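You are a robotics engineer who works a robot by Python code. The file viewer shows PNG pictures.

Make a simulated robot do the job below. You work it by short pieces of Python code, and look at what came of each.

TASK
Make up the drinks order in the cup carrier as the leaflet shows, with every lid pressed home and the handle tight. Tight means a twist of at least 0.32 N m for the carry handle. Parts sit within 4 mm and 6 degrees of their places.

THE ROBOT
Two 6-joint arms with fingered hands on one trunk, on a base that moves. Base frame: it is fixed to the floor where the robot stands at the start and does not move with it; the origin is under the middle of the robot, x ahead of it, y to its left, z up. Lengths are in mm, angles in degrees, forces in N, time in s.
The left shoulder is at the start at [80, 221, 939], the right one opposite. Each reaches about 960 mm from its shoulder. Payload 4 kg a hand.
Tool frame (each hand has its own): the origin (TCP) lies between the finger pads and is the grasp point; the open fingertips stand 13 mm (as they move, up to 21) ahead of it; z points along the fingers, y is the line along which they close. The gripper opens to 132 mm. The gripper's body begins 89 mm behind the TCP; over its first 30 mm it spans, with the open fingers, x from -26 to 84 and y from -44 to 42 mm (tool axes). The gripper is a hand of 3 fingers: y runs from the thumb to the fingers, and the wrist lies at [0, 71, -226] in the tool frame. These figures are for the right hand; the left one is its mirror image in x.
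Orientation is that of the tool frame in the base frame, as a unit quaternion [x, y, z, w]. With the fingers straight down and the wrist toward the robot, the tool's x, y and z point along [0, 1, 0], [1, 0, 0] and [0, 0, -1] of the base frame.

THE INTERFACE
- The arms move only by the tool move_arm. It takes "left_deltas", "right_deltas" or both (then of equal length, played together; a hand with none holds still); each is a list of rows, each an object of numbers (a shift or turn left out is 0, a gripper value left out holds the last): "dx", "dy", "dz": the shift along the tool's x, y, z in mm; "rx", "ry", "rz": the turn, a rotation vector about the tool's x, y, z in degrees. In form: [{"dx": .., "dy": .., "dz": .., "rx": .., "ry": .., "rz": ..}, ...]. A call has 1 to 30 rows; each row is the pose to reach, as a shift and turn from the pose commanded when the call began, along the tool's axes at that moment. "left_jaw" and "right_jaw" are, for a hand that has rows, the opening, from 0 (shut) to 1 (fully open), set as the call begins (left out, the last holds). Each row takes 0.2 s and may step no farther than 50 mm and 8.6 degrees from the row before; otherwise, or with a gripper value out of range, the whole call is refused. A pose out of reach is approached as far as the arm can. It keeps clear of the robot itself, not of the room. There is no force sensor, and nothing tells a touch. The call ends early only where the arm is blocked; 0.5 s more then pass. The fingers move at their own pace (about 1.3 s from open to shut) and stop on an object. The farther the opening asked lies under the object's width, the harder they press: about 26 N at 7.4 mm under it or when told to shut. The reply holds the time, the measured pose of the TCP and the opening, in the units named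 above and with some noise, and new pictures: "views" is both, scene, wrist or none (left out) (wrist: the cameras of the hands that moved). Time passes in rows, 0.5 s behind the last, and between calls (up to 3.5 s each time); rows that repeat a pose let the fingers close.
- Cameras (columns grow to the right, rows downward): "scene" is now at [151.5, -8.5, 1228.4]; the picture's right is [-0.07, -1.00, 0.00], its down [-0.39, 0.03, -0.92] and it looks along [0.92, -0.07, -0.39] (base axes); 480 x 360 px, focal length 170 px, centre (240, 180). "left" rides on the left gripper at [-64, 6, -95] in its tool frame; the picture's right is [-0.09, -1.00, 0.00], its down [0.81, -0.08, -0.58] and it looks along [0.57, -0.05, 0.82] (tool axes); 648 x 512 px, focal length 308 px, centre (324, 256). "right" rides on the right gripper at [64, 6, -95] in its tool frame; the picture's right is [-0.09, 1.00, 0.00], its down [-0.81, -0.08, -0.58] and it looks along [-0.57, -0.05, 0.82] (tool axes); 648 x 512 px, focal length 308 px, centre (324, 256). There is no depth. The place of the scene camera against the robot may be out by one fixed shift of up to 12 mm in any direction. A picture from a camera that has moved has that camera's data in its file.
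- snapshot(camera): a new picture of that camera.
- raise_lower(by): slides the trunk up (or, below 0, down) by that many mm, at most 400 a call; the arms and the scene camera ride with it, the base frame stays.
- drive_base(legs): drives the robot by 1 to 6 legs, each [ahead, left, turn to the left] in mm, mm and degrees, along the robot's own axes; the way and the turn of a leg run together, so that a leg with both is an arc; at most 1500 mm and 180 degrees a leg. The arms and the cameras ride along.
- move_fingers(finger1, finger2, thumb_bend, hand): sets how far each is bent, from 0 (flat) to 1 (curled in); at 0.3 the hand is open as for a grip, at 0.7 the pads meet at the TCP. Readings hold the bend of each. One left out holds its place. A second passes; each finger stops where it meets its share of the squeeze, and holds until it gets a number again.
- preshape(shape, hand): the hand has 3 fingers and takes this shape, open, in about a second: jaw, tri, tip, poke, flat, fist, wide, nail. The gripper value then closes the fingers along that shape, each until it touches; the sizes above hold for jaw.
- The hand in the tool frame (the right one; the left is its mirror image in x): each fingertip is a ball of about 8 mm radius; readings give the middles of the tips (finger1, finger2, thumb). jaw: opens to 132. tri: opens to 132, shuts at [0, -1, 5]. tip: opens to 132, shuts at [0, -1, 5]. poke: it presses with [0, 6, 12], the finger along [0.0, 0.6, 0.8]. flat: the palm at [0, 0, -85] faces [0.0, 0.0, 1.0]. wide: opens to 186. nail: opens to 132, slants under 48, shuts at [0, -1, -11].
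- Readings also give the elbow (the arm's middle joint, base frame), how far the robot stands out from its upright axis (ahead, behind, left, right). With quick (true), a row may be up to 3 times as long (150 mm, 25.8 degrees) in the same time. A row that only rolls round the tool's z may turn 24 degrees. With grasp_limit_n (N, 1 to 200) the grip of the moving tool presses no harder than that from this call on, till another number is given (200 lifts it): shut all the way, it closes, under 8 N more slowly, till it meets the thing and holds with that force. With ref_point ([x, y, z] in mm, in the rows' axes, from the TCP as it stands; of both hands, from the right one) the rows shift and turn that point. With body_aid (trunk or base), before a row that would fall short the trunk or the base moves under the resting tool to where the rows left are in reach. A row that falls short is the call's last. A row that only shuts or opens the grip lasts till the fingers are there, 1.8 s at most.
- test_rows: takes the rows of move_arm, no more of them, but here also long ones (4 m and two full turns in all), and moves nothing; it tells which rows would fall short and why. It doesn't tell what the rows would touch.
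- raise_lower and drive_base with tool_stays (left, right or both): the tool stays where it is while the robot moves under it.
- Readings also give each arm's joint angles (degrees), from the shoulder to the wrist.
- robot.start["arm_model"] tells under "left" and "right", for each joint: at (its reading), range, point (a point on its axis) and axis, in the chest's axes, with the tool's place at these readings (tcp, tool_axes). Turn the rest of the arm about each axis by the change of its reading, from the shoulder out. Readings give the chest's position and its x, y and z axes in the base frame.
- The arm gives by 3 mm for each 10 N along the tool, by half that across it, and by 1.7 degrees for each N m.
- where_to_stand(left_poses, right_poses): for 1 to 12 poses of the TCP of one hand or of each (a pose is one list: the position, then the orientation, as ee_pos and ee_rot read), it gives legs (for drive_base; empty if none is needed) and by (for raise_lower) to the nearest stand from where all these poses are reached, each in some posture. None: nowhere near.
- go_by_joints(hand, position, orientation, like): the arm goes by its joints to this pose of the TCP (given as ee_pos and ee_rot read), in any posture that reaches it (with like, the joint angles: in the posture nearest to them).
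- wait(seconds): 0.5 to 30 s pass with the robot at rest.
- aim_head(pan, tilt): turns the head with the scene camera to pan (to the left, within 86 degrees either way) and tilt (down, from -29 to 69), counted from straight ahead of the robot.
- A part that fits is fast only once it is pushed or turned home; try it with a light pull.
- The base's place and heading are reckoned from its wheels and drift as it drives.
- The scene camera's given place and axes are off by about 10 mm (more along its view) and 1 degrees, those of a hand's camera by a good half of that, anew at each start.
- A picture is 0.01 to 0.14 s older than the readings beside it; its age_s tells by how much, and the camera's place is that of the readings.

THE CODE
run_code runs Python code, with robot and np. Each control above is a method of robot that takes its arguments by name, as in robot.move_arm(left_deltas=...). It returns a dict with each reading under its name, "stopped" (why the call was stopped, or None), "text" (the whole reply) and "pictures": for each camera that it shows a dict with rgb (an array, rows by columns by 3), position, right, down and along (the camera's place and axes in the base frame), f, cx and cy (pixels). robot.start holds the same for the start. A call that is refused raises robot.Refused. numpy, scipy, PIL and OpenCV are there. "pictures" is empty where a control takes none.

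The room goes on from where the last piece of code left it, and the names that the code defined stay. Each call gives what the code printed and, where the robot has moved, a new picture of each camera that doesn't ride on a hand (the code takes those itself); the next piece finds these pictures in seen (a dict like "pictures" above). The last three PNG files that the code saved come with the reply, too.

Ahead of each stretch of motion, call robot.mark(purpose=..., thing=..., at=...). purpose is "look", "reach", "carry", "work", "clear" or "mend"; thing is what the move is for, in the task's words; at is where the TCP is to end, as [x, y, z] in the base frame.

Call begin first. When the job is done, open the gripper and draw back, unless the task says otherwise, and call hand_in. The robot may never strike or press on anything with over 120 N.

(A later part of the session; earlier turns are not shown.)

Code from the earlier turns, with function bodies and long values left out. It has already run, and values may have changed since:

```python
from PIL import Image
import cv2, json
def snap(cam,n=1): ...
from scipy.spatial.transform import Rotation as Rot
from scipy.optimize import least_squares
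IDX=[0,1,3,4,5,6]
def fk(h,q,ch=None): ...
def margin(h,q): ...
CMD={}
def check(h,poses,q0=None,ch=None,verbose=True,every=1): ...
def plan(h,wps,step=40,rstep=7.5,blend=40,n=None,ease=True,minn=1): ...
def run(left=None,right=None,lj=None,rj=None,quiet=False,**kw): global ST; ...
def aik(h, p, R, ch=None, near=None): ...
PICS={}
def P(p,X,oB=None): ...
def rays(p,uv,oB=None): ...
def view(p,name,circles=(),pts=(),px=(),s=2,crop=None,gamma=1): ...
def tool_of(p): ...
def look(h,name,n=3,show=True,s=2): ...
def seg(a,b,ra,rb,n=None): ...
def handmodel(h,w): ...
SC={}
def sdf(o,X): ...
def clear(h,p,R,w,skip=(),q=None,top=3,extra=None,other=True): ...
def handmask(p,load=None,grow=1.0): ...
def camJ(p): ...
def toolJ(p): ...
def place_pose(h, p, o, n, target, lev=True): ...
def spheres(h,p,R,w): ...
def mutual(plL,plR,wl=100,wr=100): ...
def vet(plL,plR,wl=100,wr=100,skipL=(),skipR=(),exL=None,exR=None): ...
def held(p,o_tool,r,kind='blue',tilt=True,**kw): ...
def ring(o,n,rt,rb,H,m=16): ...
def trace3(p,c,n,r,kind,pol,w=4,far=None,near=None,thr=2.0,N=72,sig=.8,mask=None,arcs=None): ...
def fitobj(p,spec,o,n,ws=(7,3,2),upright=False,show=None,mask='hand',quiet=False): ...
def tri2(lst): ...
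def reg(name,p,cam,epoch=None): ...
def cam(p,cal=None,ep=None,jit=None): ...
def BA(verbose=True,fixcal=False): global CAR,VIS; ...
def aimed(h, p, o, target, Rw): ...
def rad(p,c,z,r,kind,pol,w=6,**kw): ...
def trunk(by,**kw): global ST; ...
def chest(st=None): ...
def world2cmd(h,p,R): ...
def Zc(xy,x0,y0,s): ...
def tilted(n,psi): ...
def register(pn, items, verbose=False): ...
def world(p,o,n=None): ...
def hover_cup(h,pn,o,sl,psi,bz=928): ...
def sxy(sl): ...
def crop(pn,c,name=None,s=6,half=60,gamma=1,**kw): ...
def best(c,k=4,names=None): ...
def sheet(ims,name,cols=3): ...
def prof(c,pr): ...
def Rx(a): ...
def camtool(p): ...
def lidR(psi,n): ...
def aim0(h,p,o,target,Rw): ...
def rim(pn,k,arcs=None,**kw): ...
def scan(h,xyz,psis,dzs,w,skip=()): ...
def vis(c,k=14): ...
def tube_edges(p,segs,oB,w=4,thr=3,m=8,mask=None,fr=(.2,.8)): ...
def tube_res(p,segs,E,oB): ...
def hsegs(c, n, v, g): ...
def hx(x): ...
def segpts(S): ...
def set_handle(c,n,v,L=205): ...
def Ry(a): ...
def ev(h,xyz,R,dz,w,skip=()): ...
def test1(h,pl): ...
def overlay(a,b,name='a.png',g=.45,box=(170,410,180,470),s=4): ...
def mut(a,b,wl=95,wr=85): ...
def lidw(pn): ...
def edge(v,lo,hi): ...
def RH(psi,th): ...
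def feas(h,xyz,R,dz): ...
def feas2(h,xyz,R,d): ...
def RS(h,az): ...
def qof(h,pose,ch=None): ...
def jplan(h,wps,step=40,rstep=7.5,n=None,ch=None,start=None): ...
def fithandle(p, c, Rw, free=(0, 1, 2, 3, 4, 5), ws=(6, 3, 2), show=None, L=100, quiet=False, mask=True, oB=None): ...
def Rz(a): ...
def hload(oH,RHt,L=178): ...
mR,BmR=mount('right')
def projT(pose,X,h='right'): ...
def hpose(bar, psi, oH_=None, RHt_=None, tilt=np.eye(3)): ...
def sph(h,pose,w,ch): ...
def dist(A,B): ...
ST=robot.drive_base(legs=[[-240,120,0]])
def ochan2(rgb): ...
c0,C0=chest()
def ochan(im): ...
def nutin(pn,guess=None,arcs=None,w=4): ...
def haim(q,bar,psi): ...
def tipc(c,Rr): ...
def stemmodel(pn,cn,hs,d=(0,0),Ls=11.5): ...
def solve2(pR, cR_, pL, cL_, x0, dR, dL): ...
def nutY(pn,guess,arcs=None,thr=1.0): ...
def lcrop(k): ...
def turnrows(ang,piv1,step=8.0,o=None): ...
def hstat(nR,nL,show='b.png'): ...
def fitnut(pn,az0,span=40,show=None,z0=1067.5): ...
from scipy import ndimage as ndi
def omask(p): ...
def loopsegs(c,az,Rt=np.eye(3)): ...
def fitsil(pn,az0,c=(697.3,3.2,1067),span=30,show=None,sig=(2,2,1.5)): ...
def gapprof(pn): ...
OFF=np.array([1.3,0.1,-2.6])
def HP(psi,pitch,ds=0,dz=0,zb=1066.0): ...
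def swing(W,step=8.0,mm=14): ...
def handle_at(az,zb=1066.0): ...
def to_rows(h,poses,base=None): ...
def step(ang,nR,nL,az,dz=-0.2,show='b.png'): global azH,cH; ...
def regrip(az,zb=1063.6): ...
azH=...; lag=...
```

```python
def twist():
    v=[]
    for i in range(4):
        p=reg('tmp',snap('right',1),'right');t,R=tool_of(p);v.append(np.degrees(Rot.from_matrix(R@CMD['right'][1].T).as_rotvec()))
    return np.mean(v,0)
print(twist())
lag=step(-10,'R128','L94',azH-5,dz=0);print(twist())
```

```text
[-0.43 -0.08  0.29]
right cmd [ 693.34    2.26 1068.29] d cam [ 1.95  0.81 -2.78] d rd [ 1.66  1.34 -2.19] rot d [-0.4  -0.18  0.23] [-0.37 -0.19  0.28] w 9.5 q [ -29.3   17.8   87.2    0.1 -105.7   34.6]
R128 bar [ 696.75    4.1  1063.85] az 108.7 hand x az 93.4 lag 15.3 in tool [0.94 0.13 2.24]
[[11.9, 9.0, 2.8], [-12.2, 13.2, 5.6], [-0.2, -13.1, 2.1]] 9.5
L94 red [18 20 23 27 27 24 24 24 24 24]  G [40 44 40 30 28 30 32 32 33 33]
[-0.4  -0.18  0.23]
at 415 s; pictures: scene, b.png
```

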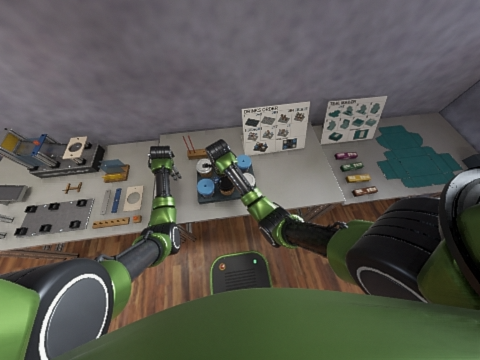

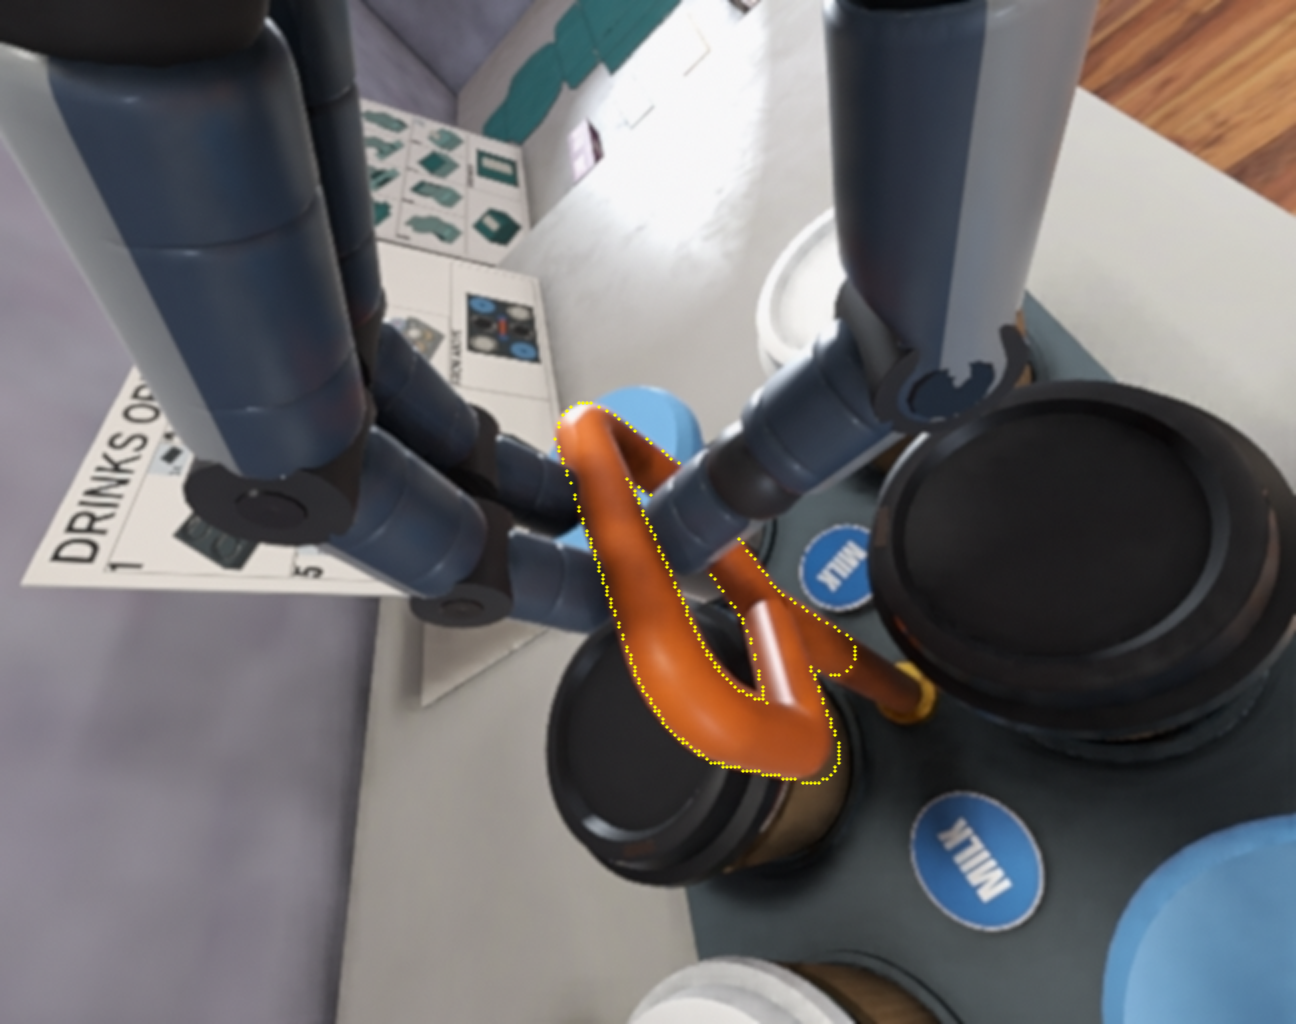

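```python
lag=step(-12,'R129','L95',azH-5,dz=0)
```

```text
right cmd [ 693.18    2.79 1068.29] d cam [ 0.85  0.34 -2.55] d rd [ 1.72  1.01 -2.09] rot d [-0.56 -0.17  0.73] [-0.64 -0.24  0.83] w 9.5 q [ -30.9   19.7   84.5    0.1 -104.8   47.6]
R129 bar [ 696.01    3.75 1063.31] az 102.8 hand x az 81.9 lag 20.9 in tool [ 0.9  -0.08  3.06]
[[12.1, 8.4, 3.5], [-12.7, 14.5, 5.9], [-0.2, -13.1, 2.1]] 9.5
L95 red [17 19 22 26 26 25 24 24 24 24]  G [39 42 38 29 27 28 30 30 31 32]
at 416 s; pictures: scene, b.png
```

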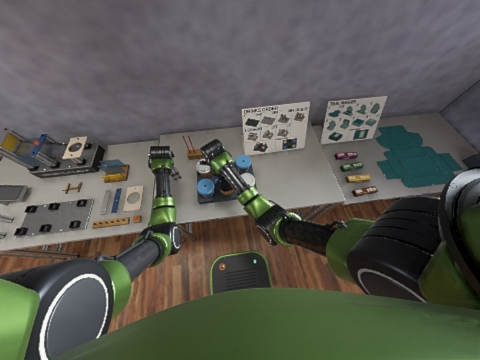

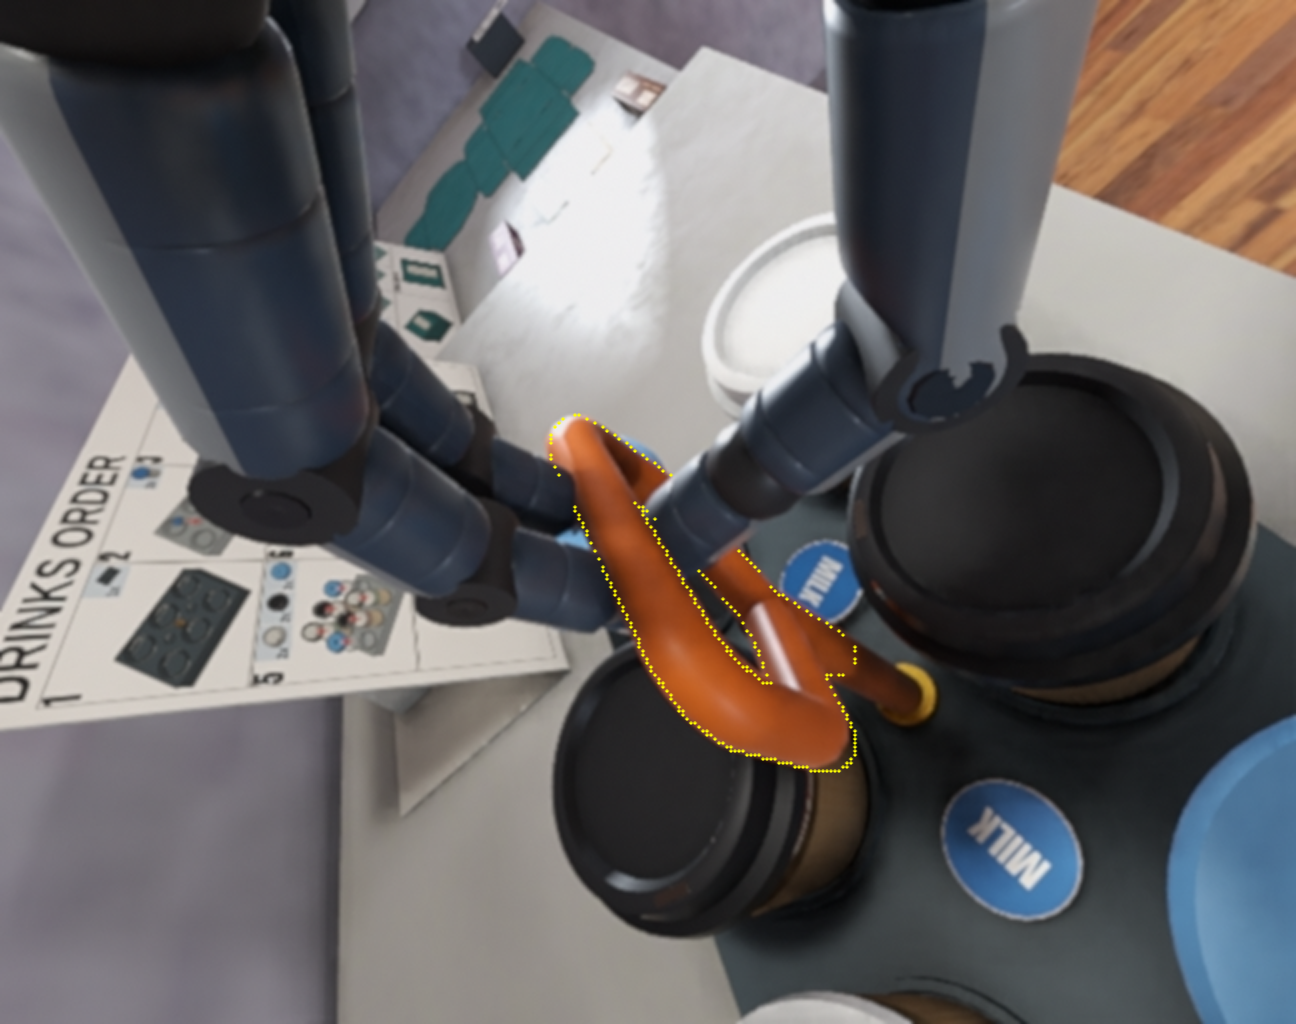

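```python
lag=step(-6,'R130','L96',azH-3,dz=0)
```

```text
right cmd [ 693.14    3.07 1068.29] d cam [ 1.86  0.51 -1.07] d rd [ 1.96  1.13 -1.29] rot d [-0.63 -0.12  0.6 ] [-0.61 -0.14  0.63] w 8.4 q [ -31.6   20.9   82.7    0.2 -104.3   54.6]
R130 bar [ 697.05    4.24 1063.89] az 100.4 hand x az 75.8 lag 24.6 in tool [ 1.17 -0.68  3.72]
[[12.0, 7.1, 4.4], [-12.7, 14.5, 5.9], [0.0, -13.7, 4.0]] 8.4
L96 red [17 20 24 27 26 25 24 25 25 25]  G [37 40 35 29 28 30 31 31 32 32]
at 417 s; pictures: scene, b.png
```

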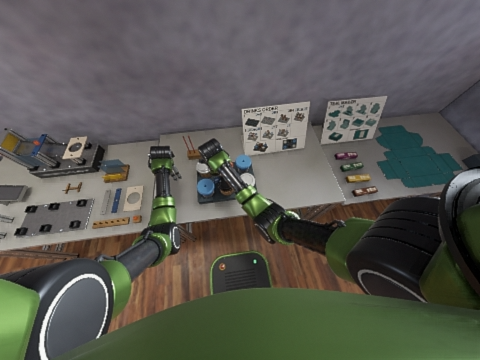

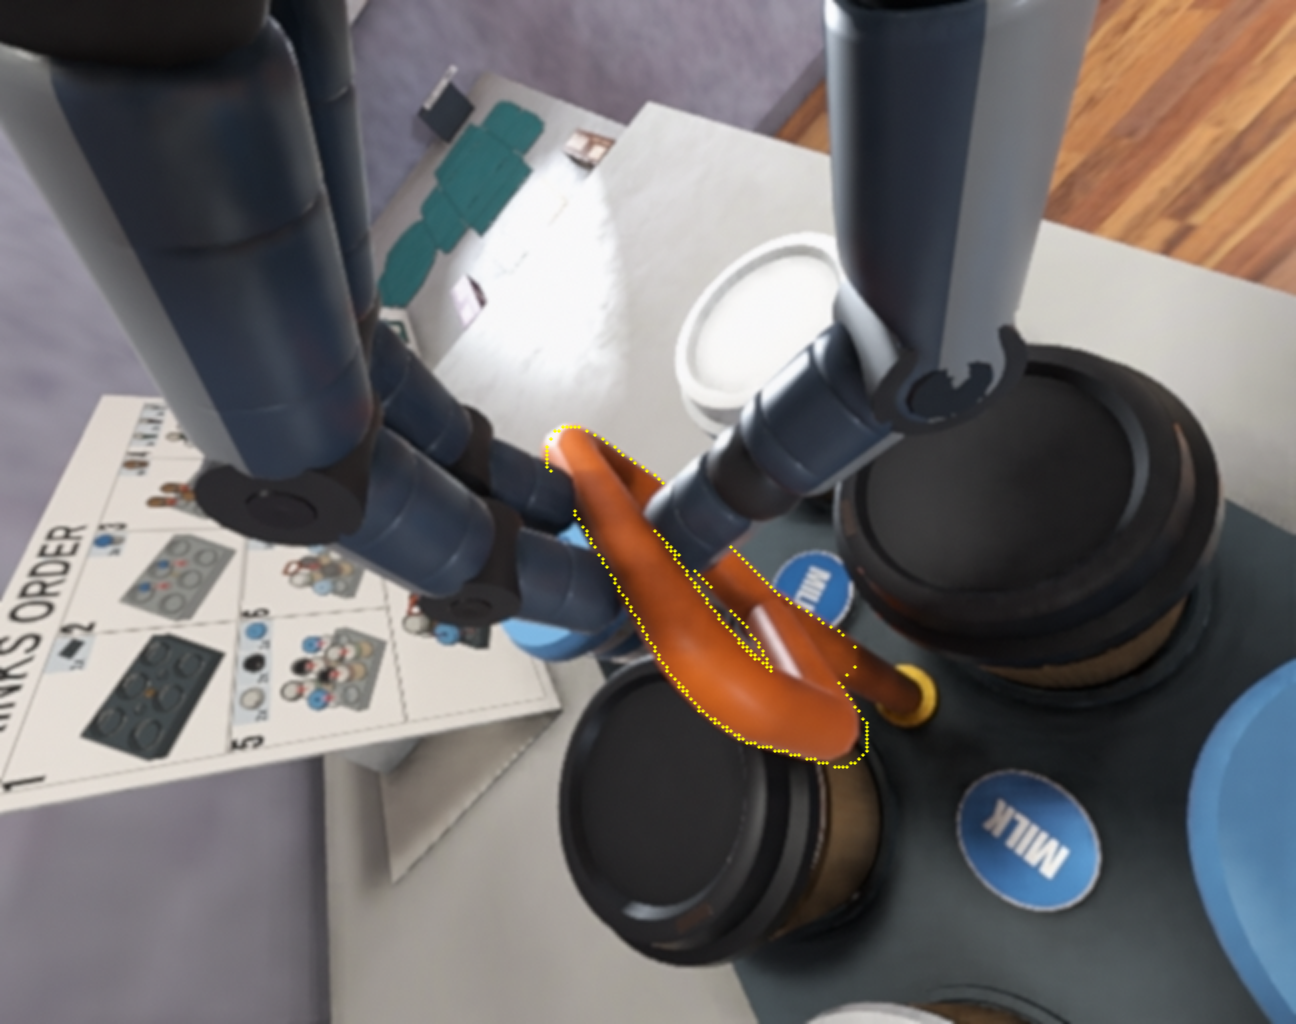

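```python
robot.mark(purpose='clear',thing='carry handle',at=[640.0,-120.0,1150.0])
run(None,[CMD['right']],rj=0.38)
q=look('right','R131',show=False);cH,azH=fitsil('R131',100.4,span=10,show='b.png',c=(697.3,3.2,1064))
def camrot(pa,pb):
    A=cv2.cvtColor(PICS[pa]['rgb'],cv2.COLOR_RGB2GRAY);B=cv2.cvtColor(PICS[pb]['rgb'],cv2.COLOR_RGB2GRAY)
    m=((handmask(PICS[pa])==0)&(handmask(PICS[pb])==0)&~ndi.binary_dilation(omask(PICS[pa]),iterations=12)).astype(np.uint8)
    m=ndi.binary_erosion(m,iterations=8).astype(np.uint8)
    f=cv2.goodFeaturesToTrack(A,300,0.01,6,mask=m);g,st,_=cv2.calcOpticalFlowPyrLK(A,B,f,None,winSize=(15,15));f=f[st[:,0]==1,0]+.5;g=g[st[:,0]==1,0]+.5
    p=PICS[pa];o,B0=cam(p);_,D=rays(p,f,(o,B0));D=D/np.linalg.norm(D,axis=1)[:,None]
    s=np.where(D[:,2]<-.05,(880-o[2])/np.minimum(D[:,2],-.05),600);s=np.clip(s,100,900);X=o+D*s[:,None];t=p['tool'][0]
    def r(x):
        Rr=Rot.from_rotvec(np.radians(x[:3])).as_matrix();return (P(p,X,(t+Rr@(o-t)+x[3:],Rr@B0))-g).ravel()
    sol=least_squares(r,np.zeros(6),loss='cauchy',f_scale=.3);print(len(f),'rot',np.round(sol.x[:3],3),'shift',sol.x[3:],'med',np.median(np.abs(sol.fun)))
camrot('R130','R131')
```

```text
right cmd [ 693.14    3.07 1068.29] d cam [ 1.93 -0.18 -1.53] d rd [ 0.36  1.23 -1.99] rot d [-0.19 -0.03 -0.16] [-0.26 -0.03 -0.28] w 50.0 q [ -31.5   21.    82.5    0.6 -104.    55.4]
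R131 bar [ 698.23    3.95 1063.75] az 100.7 hand x az 75.0 lag 25.7 in tool [1.85 0.26 4.08]
222 rot [ 0.38 -0.02 -0.84] shift [-0.9  -0.44 -0.07] med 0.17469301684784
at 419 s; pictures: scene, b.png
```

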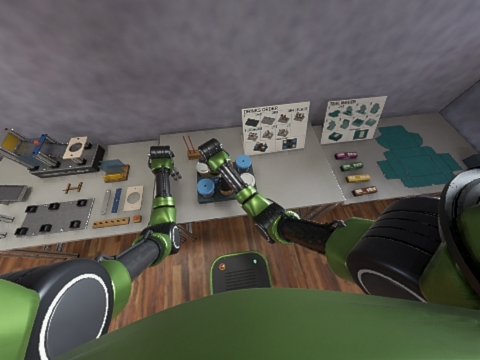

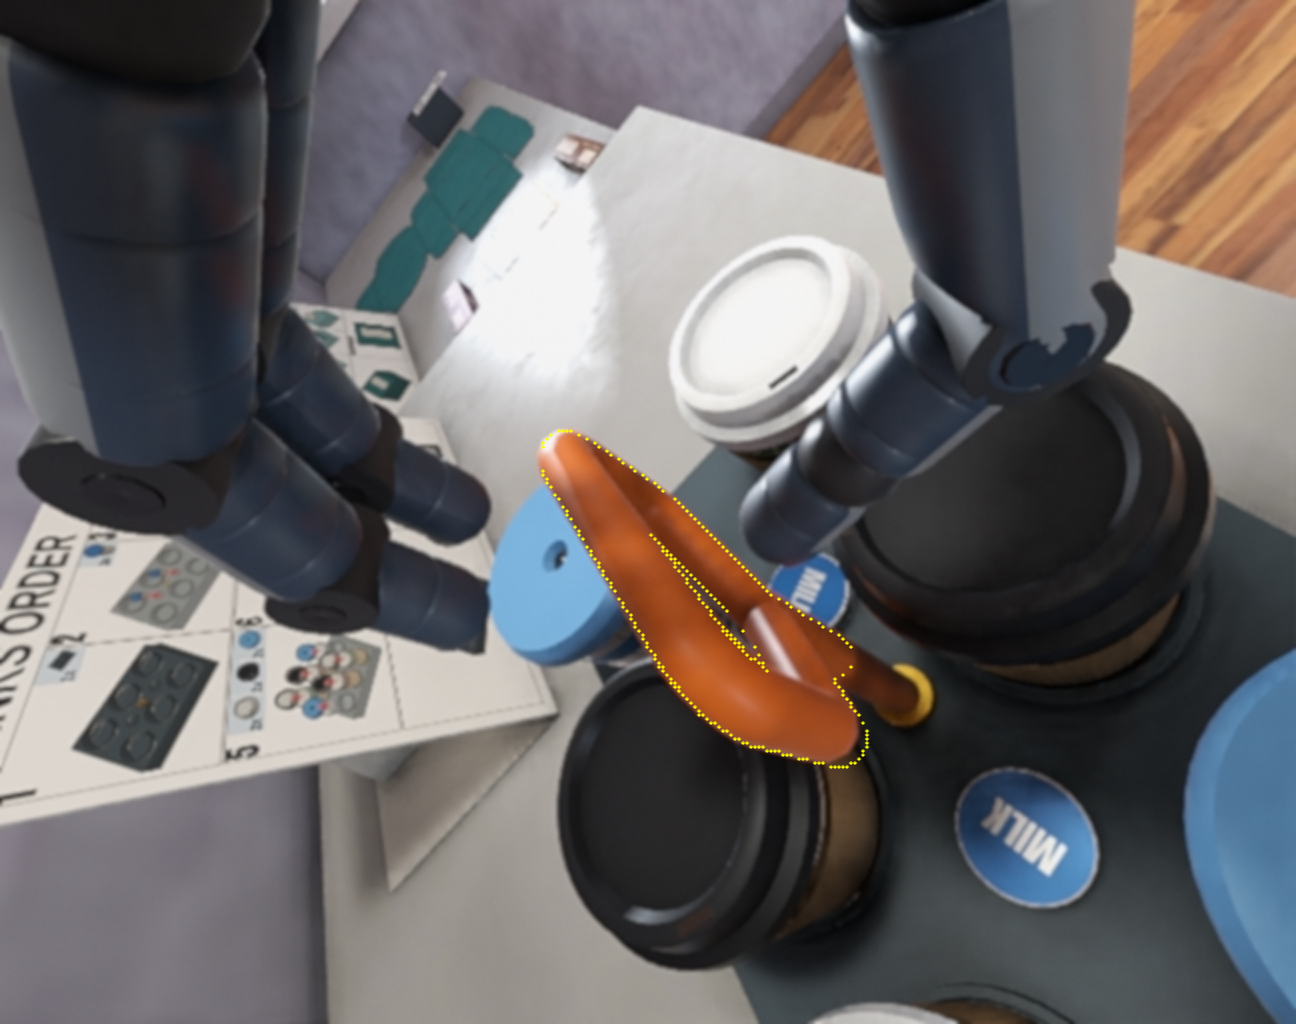

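```python
handle_at(100.7,1063.8)
def evq(h,xyz,R_,chz,w,skip=()):
    ch=(np.r_[c0[:2],chz],C0);xyz=np.array(xyz,float);q=aik(h,xyz,R_,ch)
    if q is None: return None
    S,N=handmodel(h,w);X=xyz+S[:,:3]@R_.T;r=S[:,3];pts=fk(h,q,ch)[2]
    A=np.vstack([seg(pts[4],pts[3],38,45),seg(pts[3],pts[2],48,62)]);X=np.r_[X,A[:,:3]];r=np.r_[r,A[:,3]];N=np.r_[N,['arm']*len(A)]
    d=min(((sdf(o,X)-r).min(),k,N[(sdf(o,X)-r).argmin()]) for k,o in SC.items() if k not in tuple(skip))
    return np.round(q[IDX]).astype(int).tolist(),round(margin(h,q)),round((C0.T@(pts[2]-ch[0]))[0]),round(d[0]),d[1],str(d[2])
for chz in (1380,1330,1280):
    print('chest',chz)
    for nm,xyz,azs,sk in [('st1',(893.6,250.2,1025),(-32,-25,-18),('st1',)),('st2',(898,220.7,1025),(-10,10),('st1','st2')),('FLhi',(615,105,1160),(-40,-25,-10),()),('FLlo',(615,105,1025),(-40,-25,-10),()),('BRhi',(780,-100,1160),(25,35,45),()),('BRlo',(780,-100,1025),(25,35,45),())]:
        for az in azs: print('  ',nm,az,evq('left',xyz,RS('left',az),chz,15,sk))
```

```text
chest 1380
   st1 -32 None
   st1 -25 None
   st1 -18 ([16, 42, 36, 91, -83, -12], 32, 346, 2, 'st2', 'thumbT')
   st2 -10 ([12, 33, 53, 91, -70, -4], 45, 308, 43, 'lBL', 'palm')
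   st2 10 ([4, 24, 68, 88, -43, 2], 66, 262, 9, 'lBL', 'palm')
   FLhi -40 ([18, 5, 117, 99, -104, 33], 11, 144, 112, 'hl0', 'fingerT')
   FLhi -25 ([16, -4, 127, 90, -90, 33], 20, 90, 115, 'hl0', 'fingerT')
   FLhi -10 ([9, -12, 135, 78, -72, 35], 12, 39, 115, 'hl0', 'thumbT')
   FLlo -40 ([18, 0, 100, 93, -107, 10], 8, 112, 25, 'lFL', 'fingerM')
   FLlo -25 ([16, -9, 109, 90, -90, 10], 25, 55, 25, 'lFL', 'fingerM')
   FLlo -10 ([9, -17, 116, 87, -68, 9], 31, 3, 25, 'lFL', 'fingerM')
   BRhi 25 ([-42, 18, 99, -36, -33, 122], 48, 192, 75, 'hl0', 'fingerP')
   BRhi 35 ([-45, 23, 92, -56, -40, 139], 33, 204, 80, 'hl0', 'fingerP')
   BRhi 45 ([-48, 28, 84, -69, -48, 150], 22, 220, 87, 'hl0', 'fingerM')
   BRlo 25 ([-42, 15, 81, -73, -19, 162], 10, 175, -3, 'lFR', 'palm')
   BRlo 35 ([-45, 20, 74, -84, -32, 173], -1, 192, 0, 'lFR', 'palm')
   BRlo 45 ([-48, 26, 64, -90, -44, 180], -8, 212, 12, 'lFR', 'palm')
chest 1330
   st1 -32 None
   st1 -25 ([17, 47, 37, 90, -91, -7], 24, 362, 3, 'st2', 'thumbT')
   st1 -18 ([16, 39, 50, 90, -83, 0], 32, 333, 2, 'st2', 'thumbT')
   st2 -10 ([12, 32, 63, 88, -70, 5], 45, 303, 43, 'lBL', 'palm')
   st2 10 ([4, 23, 76, 80, -44, 14], 71, 261, 9, 'lBL', 'palm')
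   FLhi -40 ([18, 9, 122, 101, -103, 42], 12, 168, 112, 'hl0', 'fingerT')
   FLhi -25 ([16, 1, 132, 90, -90, 43], 15, 119, 115, 'hl0', 'fingerT')
   FLhi -10 ([9, -7, 140, 75, -74, 45], 7, 71, 115, 'hl0', 'thumbT')
   FLlo -40 ([18, 1, 107, 95, -106, 18], 9, 118, 25, 'lFL', 'fingerM')
   FLlo -25 ([16, -8, 116, 90, -90, 18], 25, 62, 25, 'lFL', 'fingerM')
   FLlo -10 ([9, -16, 123, 83, -69, 18], 24, 9, 25, 'lFL', 'fingerM')
   BRhi 25 ([-42, 21, 103, -30, -39, 115], 44, 206, 75, 'hl0', 'fingerP')
   BRhi 35 ([-45, 26, 96, -49, -44, 130], 42, 216, 80, 'hl0', 'fingerP')
   BRhi 45 ([-48, 31, 88, -63, -51, 142], 30, 229, 87, 'hl0', 'fingerM')
   BRlo 25 ([-42, 15, 89, -54, -23, 142], 30, 177, -3, 'lFR', 'palm')
   BRlo 35 ([-45, 20, 82, -72, -34, 158], 14, 193, 0, 'lFR', 'palm')
   BRlo 45 ([-48, 26, 73, -81, -45, 168], 4, 211, 12, 'lFR', 'palm')
chest 1280
   st1 -32 ([18, 53, 32, 89, -99, -4], 16, 385, 5, 'st2', 'thumbT')
   st1 -25 ([17, 45, 49, 90, -91, 3], 24, 355, 3, 'st2', 'thumbT')
   st1 -18 ([16, 39, 60, 89, -83, 8], 32, 331, 2, 'st2', 'thumbT')
   st2 -10 ([12, 32, 71, 85, -71, 14], 44, 305, 43, 'lBL', 'palm')
   st2 10 ([4, 25, 83, 72, -46, 25], 64, 268, 9, 'lBL', 'palm')
   FLhi -40 ([18, 14, 125, 103, -101, 50], 14, 199, 96, 'table', 'arm')
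   FLhi -25 ([16, 7, 136, 90, -90, 52], 11, 155, 115, 'hl0', 'fingerT')
   FLhi -10 ([9, 0, 144, 72, -77, 56], 3, 114, 115, 'hl0', 'thumbT')
   FLlo -40 ([18, 3, 113, 98, -105, 27], 10, 131, 25, 'lFL', 'fingerM')
   FLlo -25 ([16, -6, 123, 90, -90, 27], 24, 76, 25, 'lFL', 'fingerM')
   FLlo -10 ([9, -14, 130, 80, -70, 28], 17, 24, 25, 'lFL', 'fingerM')
   BRhi 25 ([-42, 25, 106, -27, -45, 109], 41, 223, 75, 'hl0', 'fingerP')
   BRhi 35 ([-45, 29, 100, -44, -49, 123], 47, 230, 80, 'hl0', 'fingerP')
   BRhi 45 ([-48, 34, 91, -59, -54, 134], 38, 241, 87, 'hl0', 'fingerM')
   BRlo 25 ([-42, 17, 95, -42, -28, 128], 44, 184, -3, 'lFR', 'palm')
   BRlo 35 ([-45, 21, 88, -61, -37, 146], 26, 198, 0, 'lFR', 'palm')
   BRlo 45 ([-48, 27, 80, -74, -46, 157], 15, 215, 12, 'lFR', 'palm')
at 419 s; pictures: none, as the robot has not moved
```

```python
chS=(np.r_[c0[:2],1290.],C0);hFL=np.array([615,105,978.]);hBR=np.array([779.8,-100.5,978.])
SH,_=handmodel('right',110);SH=SH[SH[:,2]>-112];SH=SH[np.abs(SH[:,0])<30]
def vis(pose,X):
    uv,o=projT(pose,X);uv=uv[0]
    if not(25<uv[0]<623 and 20<uv[1]<492) or ((X-o)@(pose[1]@mR*0+pose[1]@BmR[:,2]))<0: return False
    d=(X-o)/np.linalg.norm(X-o);W=pose[0]+SH[:,:3]@pose[1].T-o;s=W@d
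    return (np.sqrt(np.maximum((W**2).sum(1)-s**2,0))-SH[:,3])[s>0].min()>2
AL=np.vstack([sph('left',(np.array([780,-100,z]),RS('left',32)),15,chS) for z in (1030,1165)])
rng=np.random.default_rng(2);res=[]
for it in range(60000):
    q=np.array([rng.uniform(0,50),rng.uniform(-15,45),0,rng.uniform(60,138),rng.uniform(-110,110),rng.uniform(-108,-30),rng.uniform(-130,100)])
    p_,R_,pts=fk('right',q,chS)
    if not(960<p_[2]<1200 and -470<p_[1]<-270 and 540<p_[0]<820): continue
    if not all(vis((p_,R_),X) for X in (hFL,hBR,hBR+[0,0,30],hFL+[0,0,30])): continue
    o=p_+R_@mR
    if o[2]<1050: continue
    A=sph('right',(p_,R_),110,chS);dl=dist(A,AL);dc=min((sdf(ob,A[:,:3])-A[:,3]).min() for ob in SC.values())
    if dl>50 and dc>45: res.append((np.round(q[IDX]),np.round(p_),np.round(o),round(dl),round(dc),np.round(R_[:,2],2)))
print(len(res))
for r in sorted(res,key=lambda r:abs(r[0][5]-55)+abs(r[0][3]))[:12]: print(r)
```

```text
22
(array([  47.,    2.,  137.,  101., -105.,   66.]), array([ 610., -325., 1112.]), array([ 550., -377., 1195.]), 55, 168, array([ 0.85,  0.48, -0.24]))
(array([ 39.,  -4., 124.,  98., -68.,  86.]), array([ 698., -344., 1045.]), array([ 646., -430., 1100.]), 101, 128, array([ 0.87,  0.39, -0.3 ]))
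(array([ 34.,  15., 112., 108., -81.,  79.]), array([ 748., -301., 1132.]), array([ 712., -396., 1186.]), 55, 97, array([ 0.76,  0.63, -0.15]))
(array([ 29.,  -3., 137., 105., -49.,  82.]), array([ 683., -290., 1190.]), array([ 616., -380., 1213.]), 68, 157, array([0.93, 0.37, 0.04]))
(array([ 47.,  -6., 127., 103., -68.,  85.]), array([ 672., -391., 1067.]), array([ 609., -474., 1114.]), 138, 149, array([ 0.92,  0.31, -0.22]))
(array([ 41.,  -7., 135.,  91., -61.,  97.]), array([ 669., -358., 1088.]), array([ 606., -439., 1139.]), 104, 170, array([ 0.91,  0.27, -0.3 ]))
(array([ 33.,  21., 111.,  88., -84., 100.]), array([ 775., -317., 1089.]), array([ 757., -399., 1167.]), 80, 101, array([ 0.69,  0.52, -0.51]))
(array([  45.,    6.,  136.,   89., -102.,  100.]), array([ 625., -344., 1069.]), array([ 603., -402., 1165.]), 87, 157, array([ 0.71,  0.37, -0.6 ]))
(array([ 46.,  -0., 135., 106., -88.,  85.]), array([ 626., -324., 1122.]), array([ 580., -406., 1188.]), 61, 165, array([ 0.83,  0.51, -0.22]))
(array([ 32.,  18., 103., 103., -91.,  89.]), array([ 749., -282., 1051.]), array([ 748., -376., 1116.]), 64, 81, array([ 0.56,  0.73, -0.39]))
(array([ 46.,  16.,  93., 108., -75.,  89.]), array([ 778., -453., 1016.]), array([ 738., -553., 1053.]), 215, 82, array([ 0.81,  0.51, -0.29]))
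(array([ 49.,   0., 124.,  98., -63., 100.]), array([ 694., -437., 1072.]), array([ 631., -523., 1115.]), 194, 152, array([ 0.91,  0.29, -0.3 ]))
at 419 s; pictures: none, as the robot has not moved
```

```python
qR=np.array([39,-4,0,124,98,-68,86.]);gR=tuple(fk('right',qR,chS)[:2]);print(np.round(aik('right',*gR)),np.round(aik('right',*gR,(np.r_[c0[:2],1440.],C0))))
cp,cR=CMD['right']
w1=(cp+cR@np.array([0,0,-50.])+[0,0,8],cR)
qm=np.array([-5,8,0,105,35,-90,62.])
plR=jplan('right',[w1,qm,gR],step=40,rstep=7.8)
for r,q in list(zip(plR,jplan.Q)): print('R',np.round(r[0]),np.round(q[IDX]),clear('right',r[0],r[1],55,(),q,1)[0])
gL=(np.array([690,290,1090.]),RS('left',-22))
print(np.round(aik('left',*gL)),np.round(aik('left',*gL,chS)))
plL=jplan('left',[gL],step=40,rstep=7.8)
for r,q in list(zip(plL,jplan.Q)): print('L',np.round(r[0]),np.round(q[IDX]),clear('left',r[0],r[1],70,(),q,1)[0])
```

```text
[ 39.  -3.   0.  73. 112. -82.  36.] [ 39.  -9.   0. 103. 107. -74.  59.]
R [ 681.    9. 1086.] [ -33.   21.   85.    1. -107.   56.] (24.3, 'hl0', 'thumbT')
R [ 663.   10. 1119.] [ -34.   20.   93.    1. -112.   58.] (47.9, 'hl0', 'thumbT')
R [ 675.   -6. 1127.] [ -31.   17.   97.    5. -109.   60.] (43.0, 'hl0', 'thumbT')
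R [ 691.  -25. 1128.] [ -26.   15.  100.   10. -105.   61.] (35.3, 'hl0', 'thumbT')
R [ 705.  -45. 1128.] [ -21.   13.  102.   16. -100.   61.] (31.0, 'hl0', 'thumbT')
R [ 718.  -67. 1128.] [-16.  12. 103.  21. -97.  62.] (31.1, 'hl0', 'thumbT')
R [ 727.  -90. 1128.] [-11.  10. 104.  27. -93.  62.] (40.7, 'hl0', 'thumbT')
R [ 733. -114. 1127.] [ -6.   8. 105.  34. -90.  62.] (55.7, 'hl0', 'thumbT')
R [ 732. -137. 1121.] [ -1.   7. 105.  41. -89.  62.] (69.9, 'hl0', 'thumbT')
R [ 730. -157. 1114.] [  4.   5. 104.  49. -87.  61.] (84.8, 'hl0', 'thumbT')
R [ 728. -176. 1107.] [  9.   4. 102.  56. -86.  59.] (100.2, 'hl0', 'thumbT')
R [ 725. -194. 1101.] [ 14.   2. 100.  64. -85.  57.] (116.0, 'hl0', 'thumbT')
R [ 722. -212. 1094.] [ 18.   1.  97.  71. -84.  55.] (120.0, 'lFR', 'thumbT')
R [ 719. -231. 1088.] [ 22.   0.  94.  79. -83.  52.] (123.1, 'lFR', 'thumbT')
R [ 716. -250. 1081.] [ 26.  -1.  90.  86. -83.  49.] (128.6, 'lFR', 'thumbT')
R [ 713. -271. 1074.] [ 30.  -2.  86.  92. -82.  46.] (136.9, 'lFR', 'thumbT')
R [ 709. -293. 1065.] [ 33.  -2.  82.  99. -82.  43.] (147.8, 'lFR', 'thumbT')
R [ 703. -316. 1056.] [ 36.  -3.  78. 105. -82.  39.] (160.1, 'table', 'fingerM')
R [ 698. -334. 1048.] [ 38.  -3.  75. 110. -82.  37.] (149.7, 'table', 'fingerM')
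R [ 696. -343. 1044.] [ 39.  -3.  73. 112. -82.  36.] (144.6, 'table', 'fingerM')
[  32.   20.    0.   50.   86. -102.  -20.] [  32.   19.    0.  101.   97. -101.   31.]
L [ 692.  269. 1000.] [   4.   18.   77.  -13.  -59. -154.] (87.2, 'cBL', 'fingerT')
L [688. 257. 994.] [   5.   18.   76.  -10.  -60. -150.] (74.6, 'lFL', 'fingerT')
L [686. 246. 989.] [   6.   18.   75.   -6.  -62. -145.] (62.7, 'lFL', 'fingerT')
L [684. 234. 986.] [   7.   18.   74.   -3.  -63. -140.] (53.2, 'lFL', 'fingerT')
L [683. 224. 985.] [   8.   18.   73.    1.  -65. -136.] (46.2, 'lFL', 'fingerT')
L [682. 214. 985.] [   9.   18.   72.    4.  -66. -131.] (37.8, 'lFL', 'fingerT')
L [682. 205. 987.] [  10.   18.   71.    7.  -68. -127.] (33.6, 'lFL', 'fingerT')
L [683. 198. 990.] [  11.   19.   70.   11.  -69. -122.] (34.1, 'lFL', 'fingerT')
L [685. 192. 994.] [  12.   19.   69.   14.  -71. -117.] (38.9, 'lFL', 'fingerT')
L [687. 187. 999.] [  13.   19.   68.   18.  -72. -113.] (42.4, 'lBL', 'thumbT')
L [ 689.  184. 1005.] [  14.   19.   67.   21.  -74. -108.] (37.9, 'lBL', 'thumbT')
L [ 692.  182. 1011.] [  15.   19.   66.   25.  -75. -103.] (34.7, 'lBL', 'thumbT')
L [ 695.  182. 1018.] [ 16.  19.  65.  28. -77. -98.] (32.8, 'cBL', 'thumbT')
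L [ 697.  183. 1025.] [ 17.  19.  64.  32. -78. -94.] (31.7, 'cBL', 'thumbT')
L [ 700.  186. 1032.] [ 18.  19.  63.  35. -80. -89.] (32.0, 'lBL', 'thumbT')
L [ 703.  189. 1038.] [ 19.  19.  63.  39. -81. -84.] (32.9, 'lBL', 'thumbT')
L [ 705.  195. 1044.] [ 20.  19.  62.  42. -83. -79.] (35.6, 'lBL', 'thumbT')
L [ 707.  201. 1050.] [ 21.  19.  61.  46. -85. -74.] (39.9, 'lBL', 'thumbT')
L [ 709.  208. 1056.] [ 22.  19.  60.  50. -86. -69.] (45.7, 'lBL', 'thumbT')
L [ 710.  216. 1061.] [ 23.  19.  59.  53. -88. -64.] (52.6, 'lBL', 'thumbT')
L [ 710.  224. 1066.] [ 24.  19.  58.  57. -89. -59.] (60.5, 'lBL', 'thumbT')
L [ 710.  233. 1070.] [ 25.  20.  57.  61. -91. -54.] (69.1, 'lBL', 'thumbT')
L [ 708.  242. 1074.] [ 26.  20.  55.  65. -93. -49.] (78.6, 'lBL', 'thumbT')
L [ 707.  252. 1077.] [ 27.  20.  54.  69. -95. -43.] (88.7, 'lBL', 'thumbT')
L [ 704.  261. 1080.] [ 29.  20.  53.  73. -96. -38.] (99.5, 'lBL', 'thumbT')
L [ 700.  271. 1083.] [ 30.  20.  52.  77. -98. -32.] (111.0, 'lBL', 'thumbT')
L [ 696.  280. 1086.] [  31.   20.   51.   81. -100.  -27.] (123.3, 'lBL', 'thumbT')
L [ 692.  287. 1089.] [  32.   20.   50.   84. -101.  -23.] (133.0, 'lBL', 'thumbT')
L [ 690.  290. 1090.] [  32.   20.   50.   85. -102.  -20.] (137.7, 'lBL', 'thumbT')
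at 419 s; pictures: none, as the robot has not moved
```

```python
plL=plan('left',[gL],step=40,rstep=7.8);print(len(plL),len(plR))
n=max(len(plL),len(plR));plL=[CMD['left']]*(n-len(plL))+plL
check('left',plL,every=4)
ok=vet(plL,plR,wl=70,wr=55);dm=mutual(plL,plR,70,55)
```

```text
22 20
0 [ 693.91  276.31 1006.86] q [   3.48   16.6    79.02  -14.94  -55.91 -158.81] err 0.0 elb [ 289.72  162.03 1232.54] wr [ 626.19  234.08 1229.39]
4 [ 693.17  278.92 1022.74] q [   0.75    5.23   89.17  -19.1   -34.2  -172.  ] err 13.2 elb [ 220.47  143.69 1210.86] wr [ 559.85  199.6  1200.39]
8 [ 692.39  281.64 1039.25] q [   0.96   -3.36   87.57  -38.34   -0.82 -172.  ] err 37.2 elb [ 165.15  134.64 1204.08] wr [ 497.14  190.63 1132.94]
12 [ 691.61  284.36 1055.75] q [  17.35   -3.3    85.4   -82.44   43.33 -146.76] err 0.0 elb [ 164.11  139.12 1204.1 ] wr [ 464.27  285.21 1120.59]
16 [ 690.83  287.08 1072.26] q [  27.02    4.35   71.92  -82.23   75.64 -172.  ] err 1.0 elb [ 203.35  170.62 1209.77] wr [ 466.47  359.03 1092.8 ]
20 [ 690.09  289.69 1088.14] q [  31.     11.34   72.78  -95.3    95.99 -172.  ] err 52.1 elb [ 234.92  202.71 1220.71] wr [ 494.27  417.18 1148.97]
21 [ 690.  290. 1090.] q [  31.12   12.07   73.12  -96.53   97.94 -172.  ] err 58.6 elb [ 238.27  205.81 1222.16] wr [ 498.15  421.67 1156.76]
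left rows 22 worst err 58.6 min margin 0.0
left rows 22 worst err 58.6 min margin 0.0
left clearance [(95.8, 'cBL', 'fingerT', 0), (96.0, 'lBL', 'fingerT', 0), (96.3, 'lFL', 'fingerT', 0), (99.2, 'cFL', 'fingerT', 0)]
right rows 20 worst err 0.0 min margin 2.6
right clearance [(24.3, 'hl0', 'thumbT', 0), (29.7, 'hl2', 'thumbT', 0), (31.1, 'hl1', 'thumbT', 5), (42.2, 'hl4', 'thumbT', 0)]
between arms (np.float64(59.1), 1)
left hand would fall short: row 5, 6, 7, 8, 9, 10, 11, 12, 13, 14, 15, 16, 17, 18, 19, 20, 21, 22 (row 5: joint 6 at its end (1 is at the shoulder); short by 5.0 mm and 8.0 degrees; another posture of the arm reaches the last pose; with body_aid the robot looks for a place from which the rows are in reach)
left fingertips at the last pose, as now bent (base frame): [[709.0, 341.0, 1105.0], [709.0, 341.0, 1081.0], [666.0, 237.0, 1093.0]]
right fingertips at the last pose, as now bent (base frame): [[704.0, -368.0, 1020.0], [693.0, -351.0, 1008.0], [700.0, -322.0, 1069.0]]
between arms (np.float64(59.1), 1)
at 419 s; pictures: scene
```

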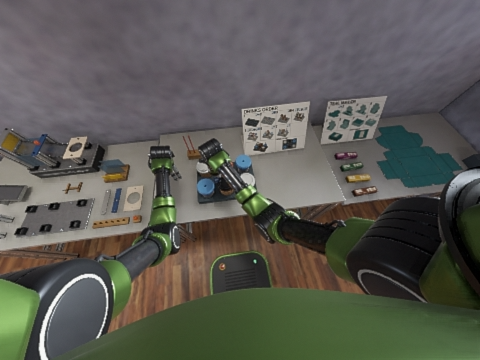

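```python
plL=jplan('left',[np.array([24,19,0,65,35,-72,-92.]),gL],step=40,rstep=8.1)
w1=(cp+cR@np.array([0,0,-45.])+[0,0,3],cR)
plR=jplan('right',[w1,np.array([-5,9,0,105,35,-90,62.]),gR],step=40,rstep=7.8)
print(len(plL),len(plR),[np.round(r[0]).tolist() for r in plL[::4]])
ok=vet(plL,plR,wl=70,wr=55);dm=mutual(plL,plR,95,55)
if ok and dm>30 and len(plL)<=30:
    robot.mark(purpose='clear',thing='carry handle (the left hand turns for the straws)',at=[696.0,-343.0,1044.0])
    run(plL,plR[:],lj=0.2) if False else None
    run(plL[:8],plR[:8],lj=0.25);run(plL[8:],plR[8:],rj=0.85)
    robot.mark(purpose='reach',thing='straw',at=[893.6,250.2,1030.0])
    trunk(-291,tool_stays='both');c0,C0=chest()
    q=look('right','R132',show=False);view(q,'a.png',circles=[np.r_[hFL,7.5],np.r_[hBR,7.5]])
    q=look('left','L97',show=False);view(q,'b.png',circles=[np.linspace([893.6,250.2,891],[893.6,250.2,1049.5],12),np.linspace([898,220.7,891],[898,220.7,1049.5],12)]);
```

```text
29 20 [[693.0, 275.0, 1002.0], [692.0, 263.0, 993.0], [699.0, 256.0, 1006.0], [710.0, 259.0, 1032.0], [719.0, 271.0, 1058.0], [718.0, 288.0, 1075.0], [706.0, 296.0, 1084.0], [690.0, 290.0, 1090.0]]
left rows 29 worst err 0.0 min margin 13.0
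left clearance [(69.0, 'lBL', 'fingerT', 6), (71.3, 'cBL', 'fingerT', 5), (82.8, 'lFL', 'fingerT', 6), (85.2, 'cFL', 'fingerT', 5)]
right rows 20 worst err 0.0 min margin 4.5
right clearance [(25.3, 'hl0', 'thumbT', 0), (30.5, 'hl2', 'thumbT', 0), (32.8, 'hl1', 'fingerT', 0), (42.3, 'hl4', 'thumbT', 0)]
between arms (np.float64(89.0), 0)
between arms (np.float64(89.0), 0)
left cmd [ 696.35  256.97 1001.06] d cam [-6.05  1.96  2.9 ] d rd [-5.45  1.93  2.44] rot d [-0.12 -0.26  0.08] [-0.09 -0.27  0.13] w 32.3 q [  16.9   17.1   74.2   12.1  -65.  -123.3]
right cmd [ 740.63 -114.7  1135.75] d cam [-0.4  -0.28 -2.03] d rd [-0.83 -0.8  -2.25] rot d [-0.25 -0.26 -0.39] [-0.35 -0.25 -0.41] w 50.0 q [ -5.4   8.5 106.1  33.9 -89.8  62.3]
left cmd [ 690.  290. 1090.] d cam [-6.66  0.52  2.64] d rd [-6.6  0.3  3.7] rot d [-0.05 -0.13  0.22] [ 0.14 -0.11  0.16] w 32.2 q [  32.6   18.1   53.9   85.9 -102.5  -18.7]
right cmd [ 695.79 -342.51 1043.72] d cam [-0.28  0.61 -1.32] d rd [-1.49 -0.99 -1.12] rot d [-0.41 -0.09 -0.14] [-0.48 -0.12 -0.04] w 113.0 q [ 39.6  -3.6  73.8 111.8 -82.2  35.6]
None [104.7, -98.1, 1290.7] [-543.0, 297.0]
left cmd [ 690.  290. 1090.] d cam [-6.01  0.87  2.45] d rd [-5.9  1.1  2.7] rot d [ 0.14 -0.17  0.24] [ 0.14 -0.11  0.16] w 32.2 q [  32.6   18.6  103.1   97.  -101.1   32.2]
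right cmd [ 695.79 -342.51 1043.72] d cam [-0.26 -0.94  0.21] d rd [-1.09 -1.19 -0.82] rot d [-0.11 -0.17 -0.17] [-0.03 -0.05 -0.22] w 113.0 q [ 39.6  -4.4 124.5  98.4 -68.1  85.7]
at 430 s; pictures: scene, a.png, b.png
```

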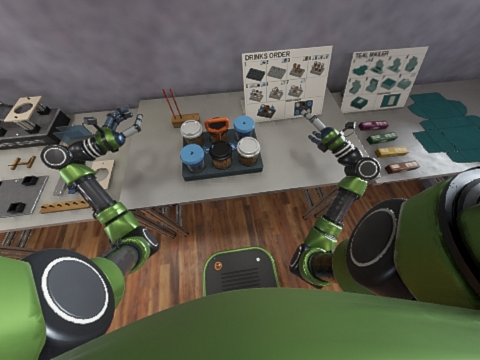

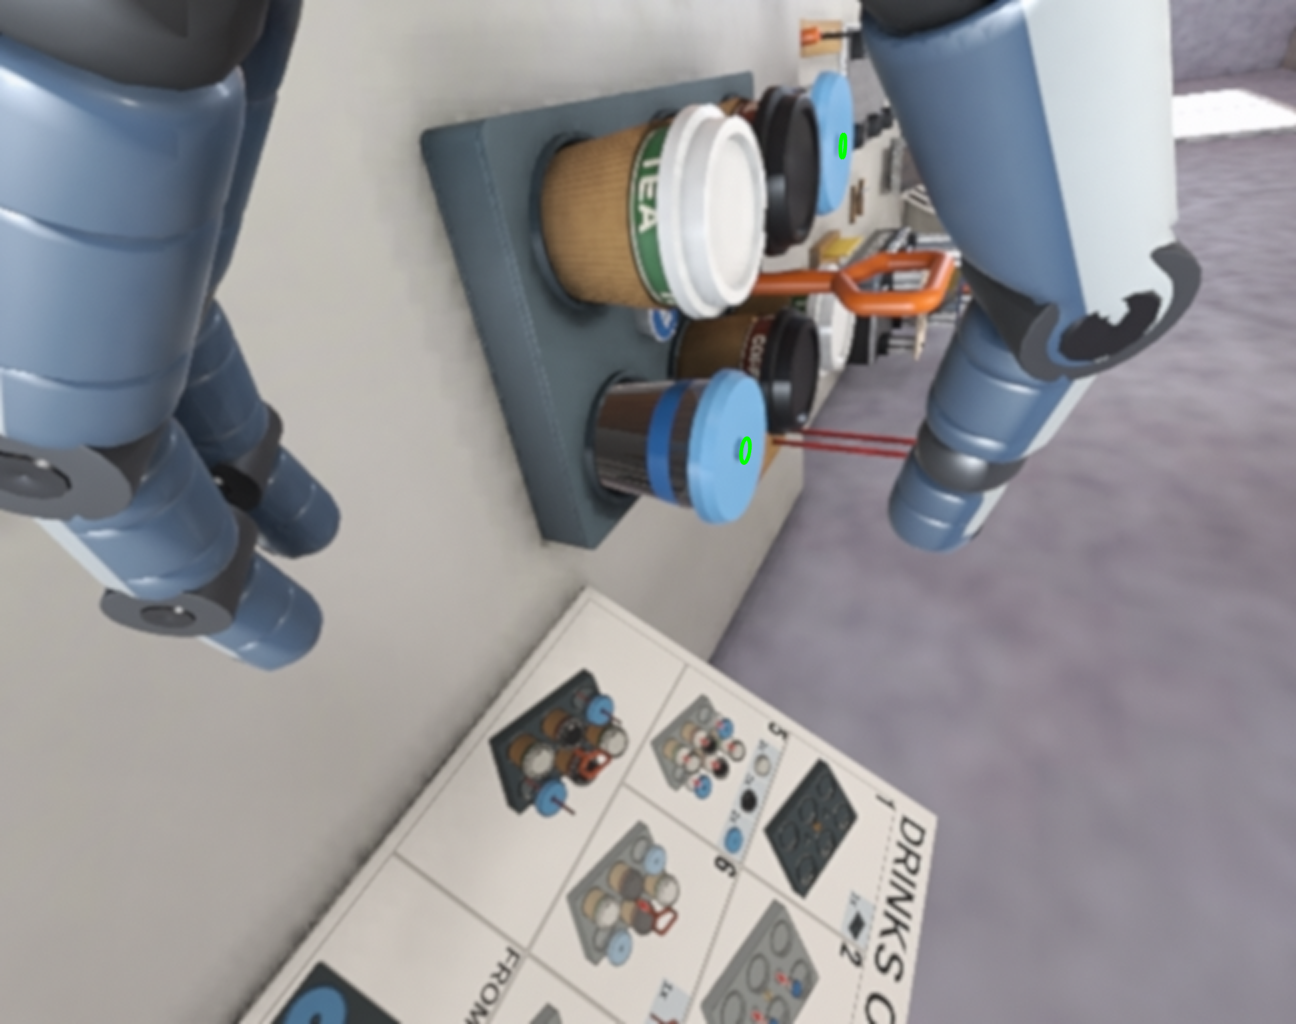

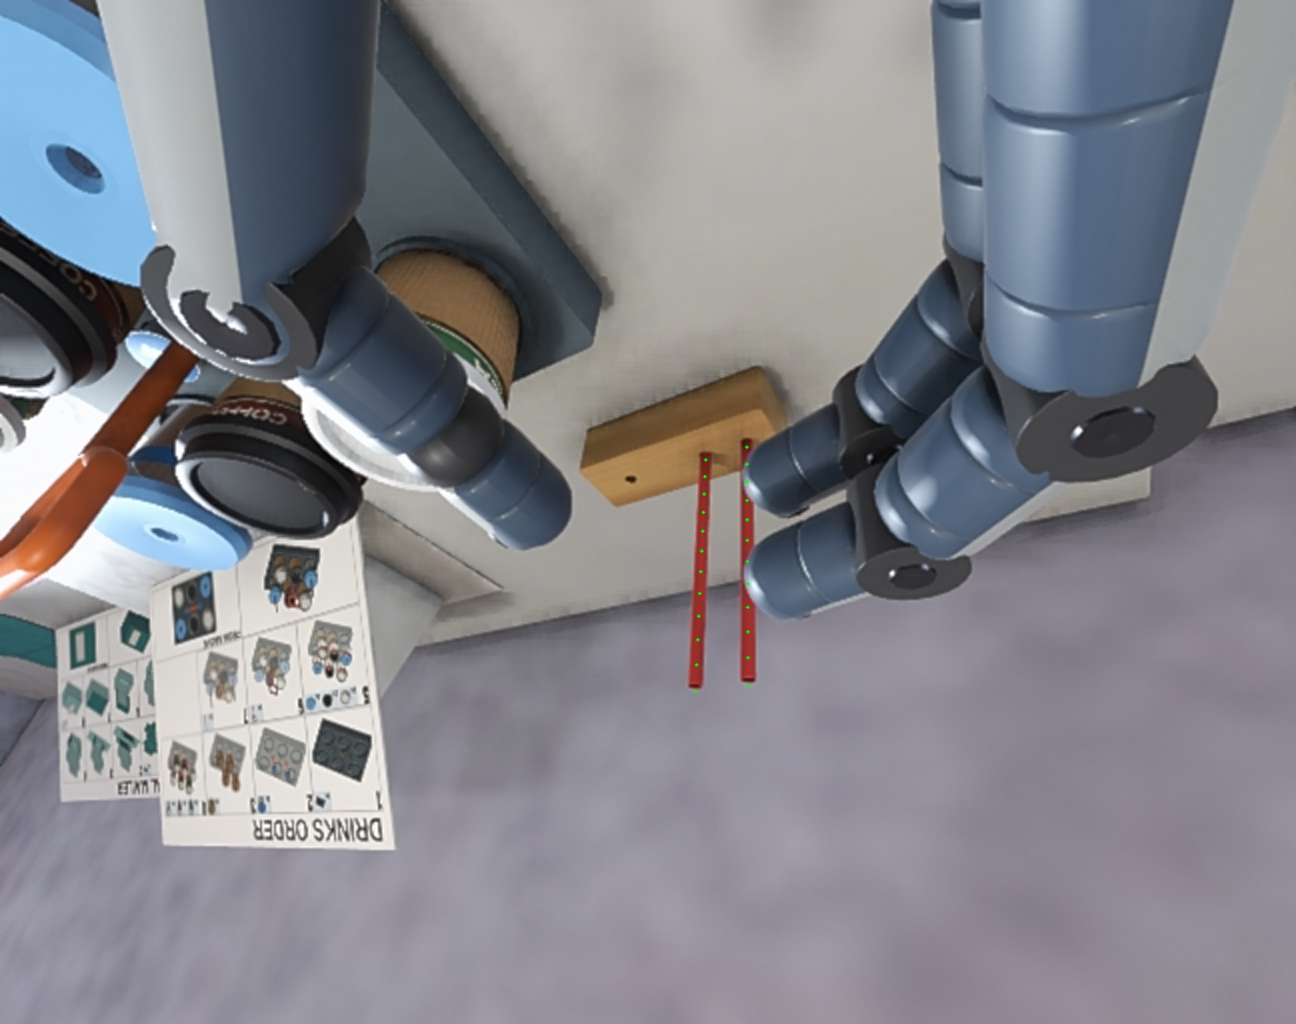

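```python
OL=np.array([-5.5,0.9,2.6]);Rs=RS('left',-28);s1=np.array([893.6,250.2,1029.])
pre=(s1-Rs@np.array([0,-0.3,42.])-OL,Rs)
pl=plan('left',[(pre[0]-Rs[:,2]*45+[0,0,6],Rs),pre],step=36,blend=30)
print(len(pl),vet(pl,None,wl=20,wr=113),np.round(aik('left',s1-Rs[:,2]*4-OL,Rs)))
run(pl,None,lj=0.12)
q=look('left','L98',show=False);print(ST['left_grip_width'],ST['left_fingertips'])
def vline(x,y,z0=891,z1=1047.5,n=14): return np.linspace([x,y,z0],[x,y,z1],n)
view(q,'b.png',circles=[vline(893.6,250.2),vline(898,220.7)]);
```

```text
left rows 7 worst err 0.0 min margin 14.2
left clearance [(24.6, 'st1', 'thumbT', 6), (38.9, 'st2', 'thumbT', 6), (83.1, 'lBL', 'thumbP', 6), (86.2, 'cBL', 'thumbP', 6)]
between arms (np.float64(341.8), 0)
7 True [ 18.  49.   0.  39.  90. -94.  -2.]
left cmd [ 862.16  269.28 1026.4 ] d cam [-4.61 -0.12  3.11] d rd [-4.06  0.42  5.2 ] rot d [-0.33 -0.58  0.16] [-0.39 -0.57  0.08] w 17.0 q [ 20.8  41.3  54.4  91.4 -97.3   5.4]
17.0 [[-11.8, 15.7, 4.5], [12.3, 16.5, 4.8], [-0.3, -17.1, 3.4]]
at 432 s; pictures: scene, b.png
```

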